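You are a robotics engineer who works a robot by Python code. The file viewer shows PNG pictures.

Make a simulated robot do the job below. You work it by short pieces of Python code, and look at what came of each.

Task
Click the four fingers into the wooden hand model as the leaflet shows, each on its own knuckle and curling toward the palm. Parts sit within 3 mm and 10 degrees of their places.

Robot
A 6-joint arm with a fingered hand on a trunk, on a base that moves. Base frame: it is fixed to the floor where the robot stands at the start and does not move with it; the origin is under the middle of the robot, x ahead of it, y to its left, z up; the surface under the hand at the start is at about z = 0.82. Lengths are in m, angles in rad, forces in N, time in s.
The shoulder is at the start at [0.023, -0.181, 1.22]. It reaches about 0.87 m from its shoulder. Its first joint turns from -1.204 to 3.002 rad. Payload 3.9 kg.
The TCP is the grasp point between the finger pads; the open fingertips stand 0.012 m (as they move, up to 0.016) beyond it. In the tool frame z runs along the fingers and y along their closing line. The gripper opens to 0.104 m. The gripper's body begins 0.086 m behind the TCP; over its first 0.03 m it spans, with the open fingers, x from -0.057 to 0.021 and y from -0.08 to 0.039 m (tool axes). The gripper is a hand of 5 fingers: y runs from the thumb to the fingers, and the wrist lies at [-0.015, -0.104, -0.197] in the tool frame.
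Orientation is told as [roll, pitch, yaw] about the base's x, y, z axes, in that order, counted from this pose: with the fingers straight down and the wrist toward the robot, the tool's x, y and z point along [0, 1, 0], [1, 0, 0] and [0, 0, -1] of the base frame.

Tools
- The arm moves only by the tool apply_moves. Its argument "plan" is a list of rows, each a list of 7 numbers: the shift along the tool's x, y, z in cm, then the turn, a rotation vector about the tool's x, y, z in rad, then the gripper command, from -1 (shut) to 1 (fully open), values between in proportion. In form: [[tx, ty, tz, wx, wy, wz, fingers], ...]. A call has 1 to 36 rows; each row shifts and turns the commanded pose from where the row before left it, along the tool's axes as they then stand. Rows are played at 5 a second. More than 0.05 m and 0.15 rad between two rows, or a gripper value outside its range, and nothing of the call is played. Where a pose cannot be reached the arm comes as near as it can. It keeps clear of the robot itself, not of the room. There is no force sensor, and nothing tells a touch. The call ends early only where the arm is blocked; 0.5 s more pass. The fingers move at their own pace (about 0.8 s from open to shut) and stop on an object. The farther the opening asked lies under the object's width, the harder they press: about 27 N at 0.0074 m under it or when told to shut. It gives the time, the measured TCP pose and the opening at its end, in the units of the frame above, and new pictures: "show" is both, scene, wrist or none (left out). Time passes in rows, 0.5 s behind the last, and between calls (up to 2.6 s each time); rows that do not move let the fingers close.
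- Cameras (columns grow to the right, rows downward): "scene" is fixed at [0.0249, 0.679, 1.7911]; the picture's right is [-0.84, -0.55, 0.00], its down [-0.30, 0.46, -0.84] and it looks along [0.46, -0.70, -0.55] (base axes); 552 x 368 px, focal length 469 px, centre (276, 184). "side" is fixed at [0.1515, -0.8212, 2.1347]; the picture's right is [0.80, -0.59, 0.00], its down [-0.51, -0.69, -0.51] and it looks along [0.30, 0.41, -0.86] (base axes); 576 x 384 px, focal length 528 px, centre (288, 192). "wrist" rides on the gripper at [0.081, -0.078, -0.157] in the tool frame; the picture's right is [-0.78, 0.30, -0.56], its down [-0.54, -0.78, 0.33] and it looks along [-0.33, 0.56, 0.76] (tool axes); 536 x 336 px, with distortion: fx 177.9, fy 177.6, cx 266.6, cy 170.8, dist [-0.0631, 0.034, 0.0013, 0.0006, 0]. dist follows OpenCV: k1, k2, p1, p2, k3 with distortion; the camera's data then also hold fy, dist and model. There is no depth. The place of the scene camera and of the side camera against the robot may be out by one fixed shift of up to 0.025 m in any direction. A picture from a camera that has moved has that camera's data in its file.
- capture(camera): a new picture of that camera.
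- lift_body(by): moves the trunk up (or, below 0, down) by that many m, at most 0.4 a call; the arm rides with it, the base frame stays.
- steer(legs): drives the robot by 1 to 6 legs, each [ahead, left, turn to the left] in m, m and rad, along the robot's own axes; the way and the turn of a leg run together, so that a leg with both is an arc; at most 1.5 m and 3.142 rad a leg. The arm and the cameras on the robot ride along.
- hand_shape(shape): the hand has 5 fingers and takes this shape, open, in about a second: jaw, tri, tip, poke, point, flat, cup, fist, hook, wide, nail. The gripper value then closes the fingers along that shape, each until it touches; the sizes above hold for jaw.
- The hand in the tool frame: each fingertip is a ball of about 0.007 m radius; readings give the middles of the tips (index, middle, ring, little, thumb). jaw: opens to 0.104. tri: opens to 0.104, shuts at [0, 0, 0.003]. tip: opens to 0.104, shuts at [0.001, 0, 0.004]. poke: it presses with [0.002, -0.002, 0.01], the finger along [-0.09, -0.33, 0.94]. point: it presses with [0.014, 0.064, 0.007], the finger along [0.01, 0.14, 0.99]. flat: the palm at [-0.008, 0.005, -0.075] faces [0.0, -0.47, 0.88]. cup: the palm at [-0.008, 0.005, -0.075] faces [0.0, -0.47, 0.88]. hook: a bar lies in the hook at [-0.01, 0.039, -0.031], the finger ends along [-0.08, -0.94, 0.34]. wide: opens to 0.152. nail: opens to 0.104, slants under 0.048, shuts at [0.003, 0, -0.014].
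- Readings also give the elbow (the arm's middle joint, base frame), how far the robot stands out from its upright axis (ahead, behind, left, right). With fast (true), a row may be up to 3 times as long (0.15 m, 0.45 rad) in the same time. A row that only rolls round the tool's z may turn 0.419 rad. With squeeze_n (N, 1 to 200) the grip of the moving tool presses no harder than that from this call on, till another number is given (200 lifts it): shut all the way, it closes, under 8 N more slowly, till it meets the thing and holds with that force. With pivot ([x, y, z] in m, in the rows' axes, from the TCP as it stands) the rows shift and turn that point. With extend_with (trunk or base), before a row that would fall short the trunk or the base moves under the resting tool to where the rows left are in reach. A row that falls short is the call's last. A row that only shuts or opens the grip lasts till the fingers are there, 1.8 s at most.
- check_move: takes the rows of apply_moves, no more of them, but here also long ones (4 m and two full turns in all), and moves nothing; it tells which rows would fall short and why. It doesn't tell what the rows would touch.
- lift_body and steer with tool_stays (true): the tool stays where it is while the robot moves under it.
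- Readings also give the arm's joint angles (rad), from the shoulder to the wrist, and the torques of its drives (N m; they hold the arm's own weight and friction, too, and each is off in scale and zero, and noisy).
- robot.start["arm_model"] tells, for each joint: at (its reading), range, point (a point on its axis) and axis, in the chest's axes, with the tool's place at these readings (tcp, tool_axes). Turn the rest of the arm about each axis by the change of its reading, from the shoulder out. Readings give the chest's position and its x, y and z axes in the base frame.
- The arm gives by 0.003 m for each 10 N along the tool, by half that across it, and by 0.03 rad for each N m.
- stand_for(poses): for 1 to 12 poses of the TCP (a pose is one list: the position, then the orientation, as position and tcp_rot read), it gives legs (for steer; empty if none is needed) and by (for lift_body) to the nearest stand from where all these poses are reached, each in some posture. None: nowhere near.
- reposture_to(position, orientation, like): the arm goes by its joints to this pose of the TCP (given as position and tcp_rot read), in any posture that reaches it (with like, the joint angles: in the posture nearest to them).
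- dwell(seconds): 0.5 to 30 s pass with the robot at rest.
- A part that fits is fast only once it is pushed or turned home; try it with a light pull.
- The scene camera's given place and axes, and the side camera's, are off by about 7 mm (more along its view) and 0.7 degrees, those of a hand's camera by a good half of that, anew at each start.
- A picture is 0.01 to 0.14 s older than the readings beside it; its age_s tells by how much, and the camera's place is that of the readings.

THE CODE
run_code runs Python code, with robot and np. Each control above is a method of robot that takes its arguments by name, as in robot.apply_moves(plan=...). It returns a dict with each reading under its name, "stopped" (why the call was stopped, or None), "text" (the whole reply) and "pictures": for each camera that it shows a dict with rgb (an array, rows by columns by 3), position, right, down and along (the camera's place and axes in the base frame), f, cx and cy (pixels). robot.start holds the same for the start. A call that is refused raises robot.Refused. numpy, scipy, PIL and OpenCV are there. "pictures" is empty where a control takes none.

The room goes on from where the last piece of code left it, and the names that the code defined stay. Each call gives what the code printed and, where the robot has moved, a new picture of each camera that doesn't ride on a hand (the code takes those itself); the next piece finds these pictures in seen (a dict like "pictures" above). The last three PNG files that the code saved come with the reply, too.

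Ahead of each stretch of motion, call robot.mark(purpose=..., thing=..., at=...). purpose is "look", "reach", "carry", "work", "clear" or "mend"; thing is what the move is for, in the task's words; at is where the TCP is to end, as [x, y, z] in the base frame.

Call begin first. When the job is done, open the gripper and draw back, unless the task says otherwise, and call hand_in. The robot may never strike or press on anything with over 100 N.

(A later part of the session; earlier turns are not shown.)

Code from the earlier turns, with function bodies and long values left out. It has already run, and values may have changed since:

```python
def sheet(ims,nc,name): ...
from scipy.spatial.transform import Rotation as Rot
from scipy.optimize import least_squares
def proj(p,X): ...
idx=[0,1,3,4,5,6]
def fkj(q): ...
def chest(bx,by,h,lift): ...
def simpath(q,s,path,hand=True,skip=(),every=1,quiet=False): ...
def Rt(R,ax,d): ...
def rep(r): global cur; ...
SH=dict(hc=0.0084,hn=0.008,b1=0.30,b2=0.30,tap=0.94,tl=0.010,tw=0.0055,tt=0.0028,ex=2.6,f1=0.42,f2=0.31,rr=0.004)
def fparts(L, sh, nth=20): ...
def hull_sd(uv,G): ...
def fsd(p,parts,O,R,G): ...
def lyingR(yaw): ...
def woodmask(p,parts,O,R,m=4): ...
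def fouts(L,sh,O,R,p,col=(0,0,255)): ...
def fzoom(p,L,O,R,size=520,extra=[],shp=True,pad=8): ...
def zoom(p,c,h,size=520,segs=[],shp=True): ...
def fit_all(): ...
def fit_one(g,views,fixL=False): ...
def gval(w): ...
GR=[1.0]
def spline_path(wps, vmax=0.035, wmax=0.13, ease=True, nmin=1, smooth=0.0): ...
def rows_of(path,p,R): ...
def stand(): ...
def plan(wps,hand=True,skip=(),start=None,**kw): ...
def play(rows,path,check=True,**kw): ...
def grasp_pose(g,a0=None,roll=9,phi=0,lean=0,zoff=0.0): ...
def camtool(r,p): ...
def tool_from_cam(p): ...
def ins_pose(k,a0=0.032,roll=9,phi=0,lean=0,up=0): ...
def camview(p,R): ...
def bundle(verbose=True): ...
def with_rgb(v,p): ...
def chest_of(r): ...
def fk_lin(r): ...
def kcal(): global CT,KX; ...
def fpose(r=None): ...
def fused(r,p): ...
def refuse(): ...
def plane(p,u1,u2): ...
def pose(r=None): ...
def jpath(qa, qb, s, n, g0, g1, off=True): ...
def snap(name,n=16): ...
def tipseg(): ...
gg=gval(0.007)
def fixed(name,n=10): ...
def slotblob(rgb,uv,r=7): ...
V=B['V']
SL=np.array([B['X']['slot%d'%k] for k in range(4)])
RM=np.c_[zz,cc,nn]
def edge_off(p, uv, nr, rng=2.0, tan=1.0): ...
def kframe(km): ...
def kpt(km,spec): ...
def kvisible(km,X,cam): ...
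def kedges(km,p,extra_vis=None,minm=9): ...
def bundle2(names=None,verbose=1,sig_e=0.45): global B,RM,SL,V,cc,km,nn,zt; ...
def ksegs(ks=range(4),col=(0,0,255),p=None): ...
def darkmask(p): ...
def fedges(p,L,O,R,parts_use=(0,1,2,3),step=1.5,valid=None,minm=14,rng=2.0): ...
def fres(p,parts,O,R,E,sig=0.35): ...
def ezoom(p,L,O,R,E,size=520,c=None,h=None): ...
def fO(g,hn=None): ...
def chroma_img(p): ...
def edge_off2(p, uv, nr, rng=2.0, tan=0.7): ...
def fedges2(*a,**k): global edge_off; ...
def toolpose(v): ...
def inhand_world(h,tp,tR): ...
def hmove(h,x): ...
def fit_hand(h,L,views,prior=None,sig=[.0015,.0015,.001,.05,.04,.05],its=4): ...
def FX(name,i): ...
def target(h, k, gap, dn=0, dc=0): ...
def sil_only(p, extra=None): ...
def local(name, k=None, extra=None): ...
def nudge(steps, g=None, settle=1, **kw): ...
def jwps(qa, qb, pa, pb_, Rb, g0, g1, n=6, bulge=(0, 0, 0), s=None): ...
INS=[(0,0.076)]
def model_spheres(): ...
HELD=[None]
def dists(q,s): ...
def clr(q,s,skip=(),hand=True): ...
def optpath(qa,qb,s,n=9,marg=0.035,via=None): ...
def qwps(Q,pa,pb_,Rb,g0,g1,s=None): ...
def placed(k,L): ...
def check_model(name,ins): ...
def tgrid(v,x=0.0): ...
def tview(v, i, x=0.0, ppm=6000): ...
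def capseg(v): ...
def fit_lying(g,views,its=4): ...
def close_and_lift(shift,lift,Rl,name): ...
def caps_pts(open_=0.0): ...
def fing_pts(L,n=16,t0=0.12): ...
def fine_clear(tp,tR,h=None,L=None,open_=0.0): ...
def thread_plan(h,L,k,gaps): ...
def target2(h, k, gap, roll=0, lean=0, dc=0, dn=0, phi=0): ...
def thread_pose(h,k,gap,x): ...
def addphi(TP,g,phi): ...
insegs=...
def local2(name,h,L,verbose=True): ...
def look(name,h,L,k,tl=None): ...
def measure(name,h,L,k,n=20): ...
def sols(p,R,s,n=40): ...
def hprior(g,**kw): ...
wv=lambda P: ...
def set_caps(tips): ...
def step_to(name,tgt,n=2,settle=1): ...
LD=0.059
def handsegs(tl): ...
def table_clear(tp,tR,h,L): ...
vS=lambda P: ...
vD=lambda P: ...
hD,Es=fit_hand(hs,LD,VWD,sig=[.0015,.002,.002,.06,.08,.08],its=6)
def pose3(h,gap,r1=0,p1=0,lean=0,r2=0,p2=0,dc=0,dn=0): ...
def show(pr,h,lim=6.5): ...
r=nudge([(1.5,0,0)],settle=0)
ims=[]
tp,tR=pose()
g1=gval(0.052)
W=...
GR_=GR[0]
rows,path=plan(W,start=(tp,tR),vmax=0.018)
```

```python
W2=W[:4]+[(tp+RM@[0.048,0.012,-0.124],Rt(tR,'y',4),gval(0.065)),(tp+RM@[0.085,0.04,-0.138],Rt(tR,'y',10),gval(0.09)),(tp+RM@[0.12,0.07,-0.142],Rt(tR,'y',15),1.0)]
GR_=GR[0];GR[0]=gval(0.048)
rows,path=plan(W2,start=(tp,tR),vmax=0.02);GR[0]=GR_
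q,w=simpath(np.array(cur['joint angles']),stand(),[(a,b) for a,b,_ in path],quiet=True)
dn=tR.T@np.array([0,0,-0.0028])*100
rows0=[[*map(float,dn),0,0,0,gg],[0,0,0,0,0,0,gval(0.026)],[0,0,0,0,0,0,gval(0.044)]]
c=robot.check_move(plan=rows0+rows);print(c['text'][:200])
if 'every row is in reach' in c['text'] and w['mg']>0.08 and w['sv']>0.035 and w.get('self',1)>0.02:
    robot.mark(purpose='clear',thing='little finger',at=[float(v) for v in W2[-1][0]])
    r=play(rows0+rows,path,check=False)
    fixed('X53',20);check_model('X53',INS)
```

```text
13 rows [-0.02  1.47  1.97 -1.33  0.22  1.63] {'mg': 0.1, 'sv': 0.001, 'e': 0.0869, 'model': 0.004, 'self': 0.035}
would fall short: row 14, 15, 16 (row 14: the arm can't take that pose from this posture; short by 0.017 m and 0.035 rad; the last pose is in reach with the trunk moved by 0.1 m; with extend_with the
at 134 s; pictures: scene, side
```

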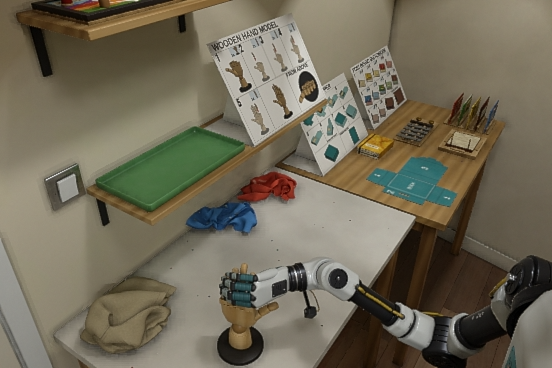

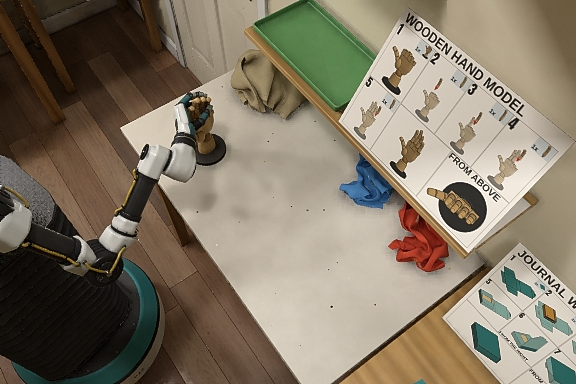

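```python
s=stand();qa,_=simpath(np.array(cur['joint angles']),s,[(w[0],w[1]) for w in W[:4]],quiet=True)
qr=np.array([0.08,1.0,0,2.3,0.85,-0.95,-0.9]);cp,cR=chest(*s)
Q=optpath(qa,qr,s,n=6,marg=0.05)
for q in Q:
    a,b,J,_=fkj(q);print(q[idx].round(2),(cp+cR@a).round(3),'sv %.3f'%np.linalg.svd(J)[1][-1],{k:round(float(v),3) for k,v in clr(q,s).items() if v<0.15})
a,b,_,_=fkj(qr);W2=W[:4]+qwps(Q,W[3][0],cp+cR@a,cR@b,g1,1.0)
W2=W2[:4]+[(w[0],w[1],g1+(1-g1)*(i/5)**2) for i,w in enumerate(W2[4:])]
GR_=GR[0];GR[0]=gval(0.048)
rows,path=plan(W2,start=(tp,tR),vmax=0.02);GR[0]=GR_
print([round(float(min(fine_clear(p_,R_,open_=(g_+1)/2*0.052-0.026).values()))*1e3) for p_,R_,g_ in path])
c=robot.check_move(plan=rows0+rows);print(c['text'][:200])
```

```text
[-0.01  0.51  2.31  0.99 -0.58 -1.62] [0.453 0.071 1.041] sv 0.051 {'table': 0.14, 'model': 0.03, 'self': 0.09}
[-0.04  0.65  2.37  0.94 -0.63 -1.51] [0.439 0.057 1.041] sv 0.051 {'model': 0.038, 'self': 0.135}
[-0.06  0.78  2.41  0.89 -0.69 -1.39] [0.429 0.044 1.041] sv 0.045 {'model': 0.045}
[-0.06  0.88  2.44  0.84 -0.75 -1.27] [0.425 0.03  1.042] sv 0.036 {'model': 0.048}
[-0.03  0.95  2.44  0.81 -0.83 -1.14] [0.431 0.009 1.044] sv 0.029 {'model': 0.044}
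[ 0.02  0.99  2.38  0.81 -0.91 -1.02] [ 0.45  -0.023  1.039] sv 0.028 {'model': 0.046}
[ 0.08  1.    2.3   0.85 -0.95 -0.9 ] [ 0.469 -0.047  1.034] sv 0.032 {'model': 0.046}
14 rows [ 0.08  1.    2.3   0.85 -0.95 -0.9 ] {'mg': 0.07, 'sv': 0.027, 'e': 0.0001, 'model': 0.004, 'self': 0.035}
[14, 15, 13, 16, 23, 35, 42, 50, 53, 46, 39, 37, 36, 38]
every row is in reach
fingertips at the last pose, as now bent (base frame): [[0.47, -0.034, 1.024], [0.48, -0.034, 1.038], [0.486, -0.038, 1.055], [0.485, -0.036, 1.073], [0.469, -0.059, 1.031]]
at 134 s; pictures: scene, side
```

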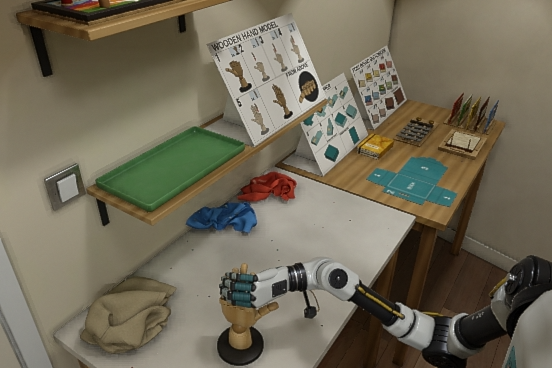

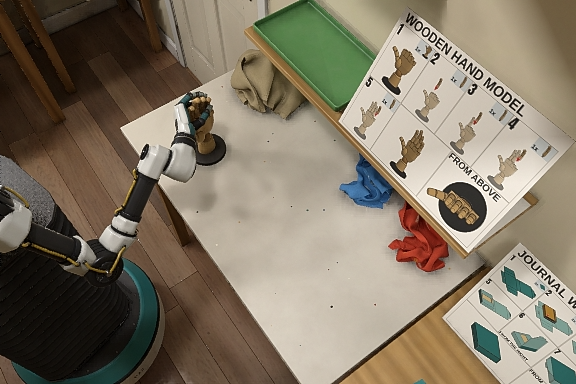

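```python
W3=W[:3]+[(W[3][0],W[3][1],gval(0.06)),(W[4][0],W[4][1],1.0)]
GR_=GR[0];GR[0]=gval(0.048)
rows,path=plan(W3,start=(tp,tR),vmax=0.018);GR[0]=GR_
print([round(float(min(fine_clear(p_,R_,open_=(g_+1)/2*0.052-0.026).values()))*1e3) for p_,R_,g_ in path])
c=robot.check_move(plan=rows0+rows);print(c['text'][:100])
if 'every row is in reach' in c['text']:
    robot.mark(purpose='clear',thing='little finger',at=[float(v) for v in W3[-1][0]-0.1*np.array([np.cos(0.257),np.sin(0.257),0])])
    r=play(rows0+rows,path,check=False)
    r=rep(robot.steer(legs=[[-0.10,0,0]]))
    fixed('X53',20);check_model('X53',INS)
```

```text
9 rows [-0.11  0.68  2.39  0.92 -0.47 -1.43] {'mg': 0.12, 'sv': 0.049, 'e': 0.0, 'model': 0.003, 'self': 0.035}
[13, 15, 13, 16, 19, 29, 42, 58, 65]
every row is in reach
fingertips at the last pose, as now bent (base frame): [[0.428, 0.07, 1.043], 
t 139.0 stopped None | p [0.4282, 0.0548, 1.0469] rot [-1.406, -0.221, 1.772] w 0.0972 
 q [-0.12, 0.668, 0.0, 2.398, 0.916, -0.478, -1.44] base [-0.1019, 0.132, 0.257] chest [-0.1174, 0.1282, 1.2225] [0.9665, 0.2526, -0.0462] 
 tq [5.52, 7.05, 0.11, 5.54, -0.63, 1.07, 0.24]
 err mm [-0.1  1.2 -2.8] deg [ 0.17 -0.15  0.02]
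 tips [[0.0061, 0.0584, 0.0032], [-0.0107, 0.0589, 0.0035], [-0.027, 0.0595, 0.0015], [-0.0432, 0.0555, -0.0178], [0.0, -0.0592, 0.0022]]
t 140.6 stopped None | p [0.3277, 0.0275, 1.0483] rot [-1.409, -0.221, 1.776] w 0.0972 
 q [-0.122, 0.67, 0.0, 2.4, 0.915, -0.478, -1.438] base [-0.2008, 0.1107, 0.253] chest [-0.2177, 0.1014, 1.2229] [0.9665, 0.2526, -0.0449] 
 tq [5.5, 6.74, 0.11, 5.48, -0.63, 1.05, 0.21]
at 143 s; pictures: scene, side, a.png
```

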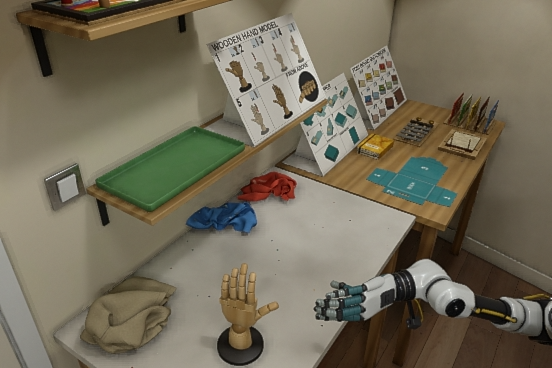

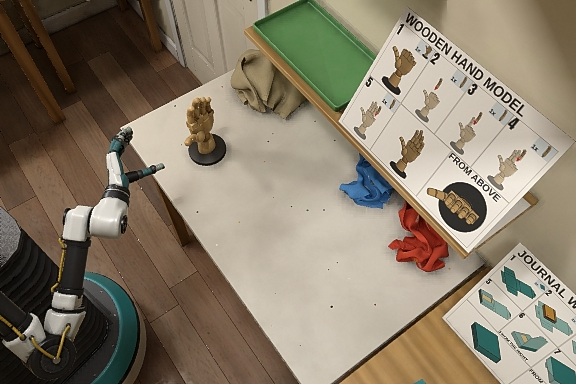

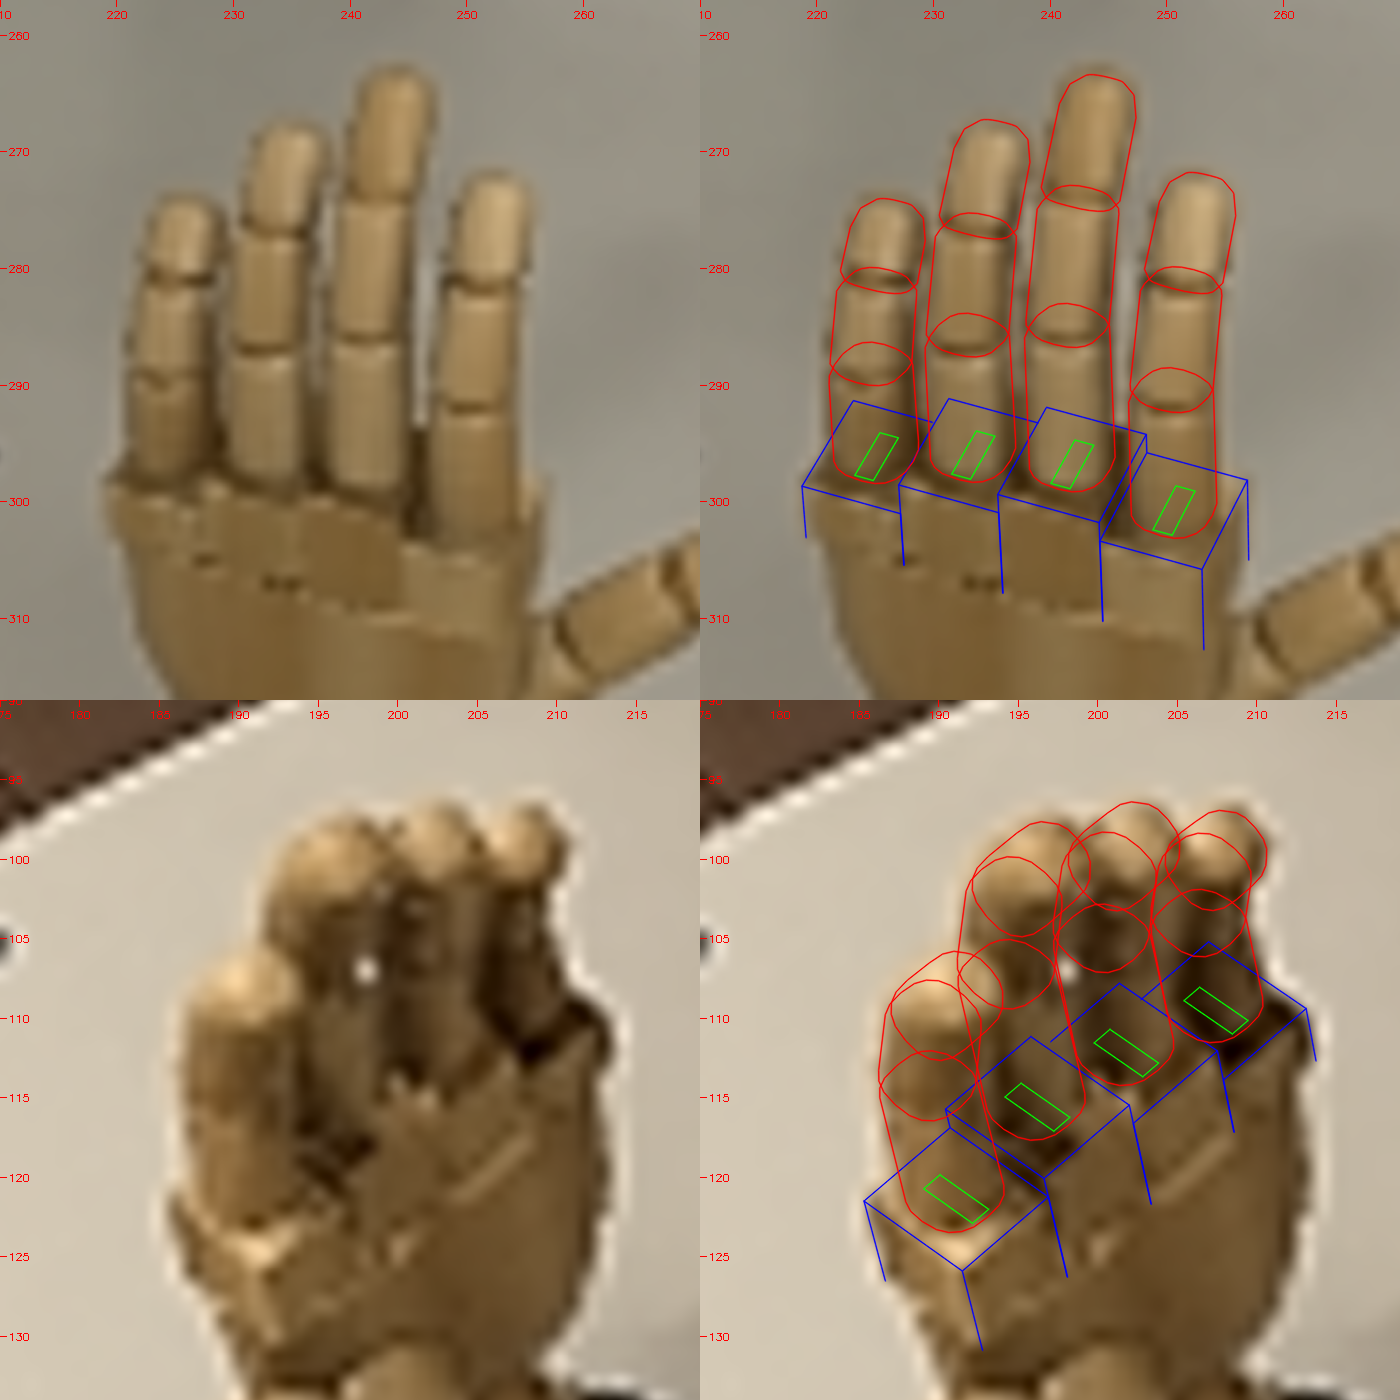

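```python
sS,sD=FX('X53',0),FX('X53',1)
for j,(k,L) in enumerate(INS):
    def vf(p):
        def f(P):
            ok=np.ones(len(P),bool)
            for kk,L_ in INS:
                if kk!=k: ok&=fsd(p,fparts(L_,SH)[0][1:],SL[kk],RM,P)>1.3
            return ok&(P[:,1]<(291 if p is sS else 118))
        return f
    Es=[fedges2(p,L,SL[k],RM,parts_use=(1,2,3),valid=vf(p)) for p in (sS,sD)]
    def res(x):
        R=RM@Rot.from_rotvec([0,x[1],x[2]]).as_matrix();O=SL[k]+[0,0,x[0]]
        return np.concatenate([fres(p,fparts(L,SH)[0],O,R,E,0.3) for p,E in zip((sS,sD),Es)]+[x/[.005,.1,.1]])
    x=least_squares(res,np.zeros(3),x_scale=[.001,.02,.02],loss='soft_l1').x
    print(['index','middle','ring','little'][k],'height off mm %.1f'%(x[0]*1e3),'tilt deg',np.degrees(x[1:]).round(1),[sum(len(e[1]) for e in E) for E in Es])
from PIL import Image
a0=V['S']['rgb'].astype(float);b0=V['D']['rgb'].astype(float)
dS=np.clip(np.abs(sS['rgb']-a0).max(2)*4,0,255).astype(np.uint8);dD=np.clip(np.abs(sD['rgb']-b0).max(2)*4,0,255).astype(np.uint8)
o=np.zeros((384,552+576),np.uint8);o[:368,:552]=dS;o[:,552:]=dD;Image.fromarray(o).save('b.png')
qw=snap('W53',12)
sheet([zoom(sD,(460,130),115,800),zoom(qw,proj(qw,SL[1]+[0,0,0.0])[0],70,800)],2,'a.png')
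```

```text
index height off mm 0.7 tilt deg [-0.2  0.2] [40, 14]
middle height off mm 2.1 tilt deg [0.1 0.5] [49, 11]
ring height off mm 0.4 tilt deg [-0.3  0.2] [28, 9]
little height off mm 1.4 tilt deg [-0.9  0.6] [22, 19]
kcal rms [0.0009 0.0008 0.0009 0.0013 0.0014 0.0011] 114
W53 fk [0.3274 0.029  1.047 ] cam [0.3295 0.0296 1.0462] read [0.3277, 0.0275, 1.0483]
at 146 s; pictures: b.png, a.png
```

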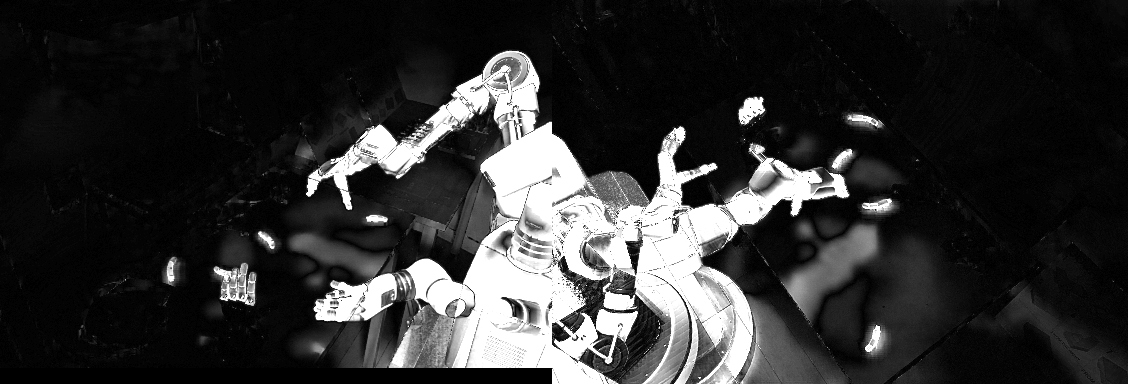

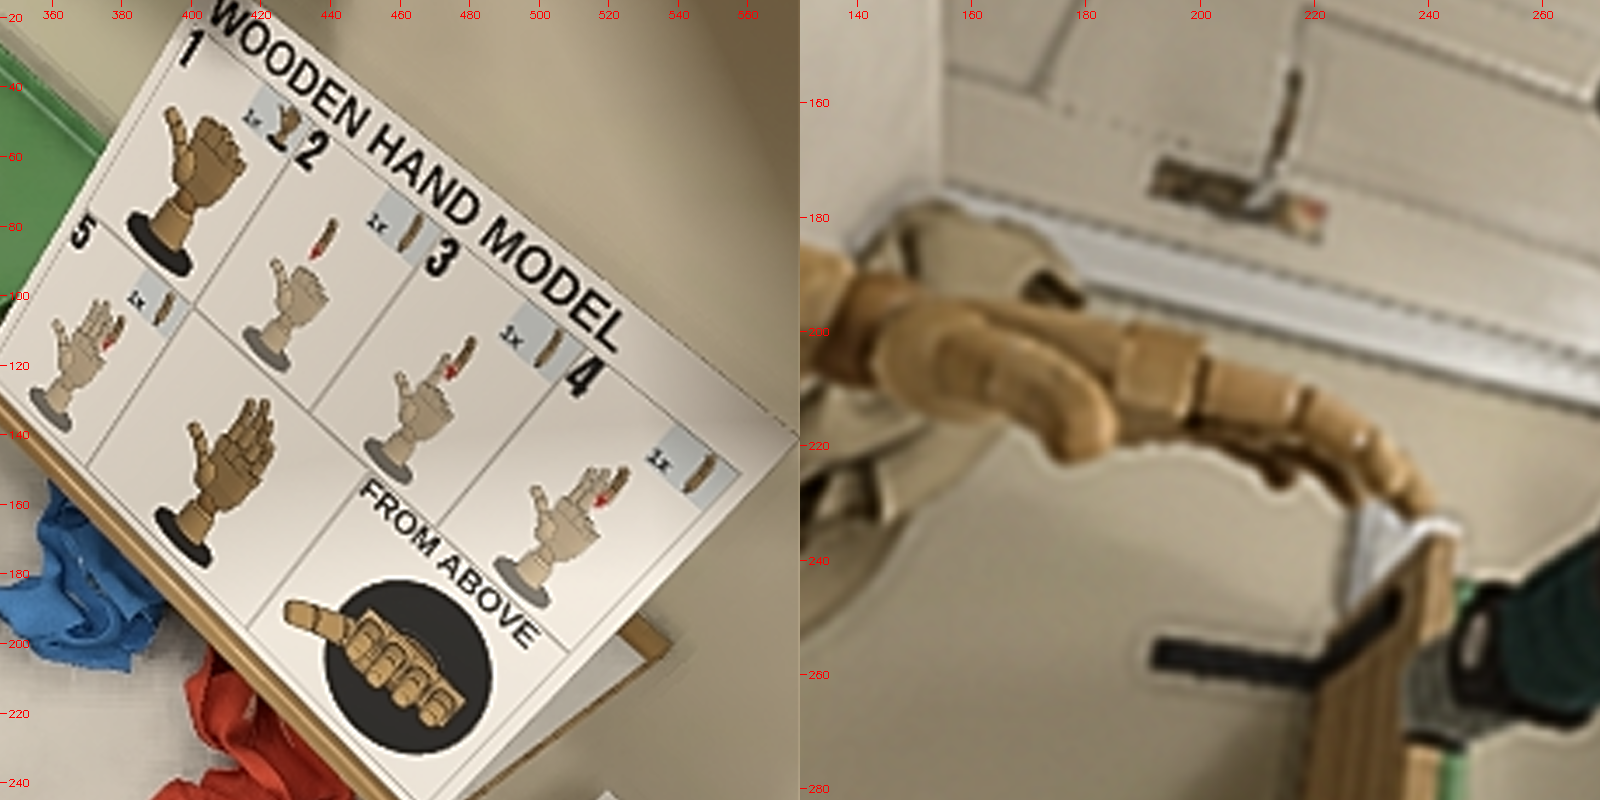

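Request:
hand_in()

```text
Handed in.
```

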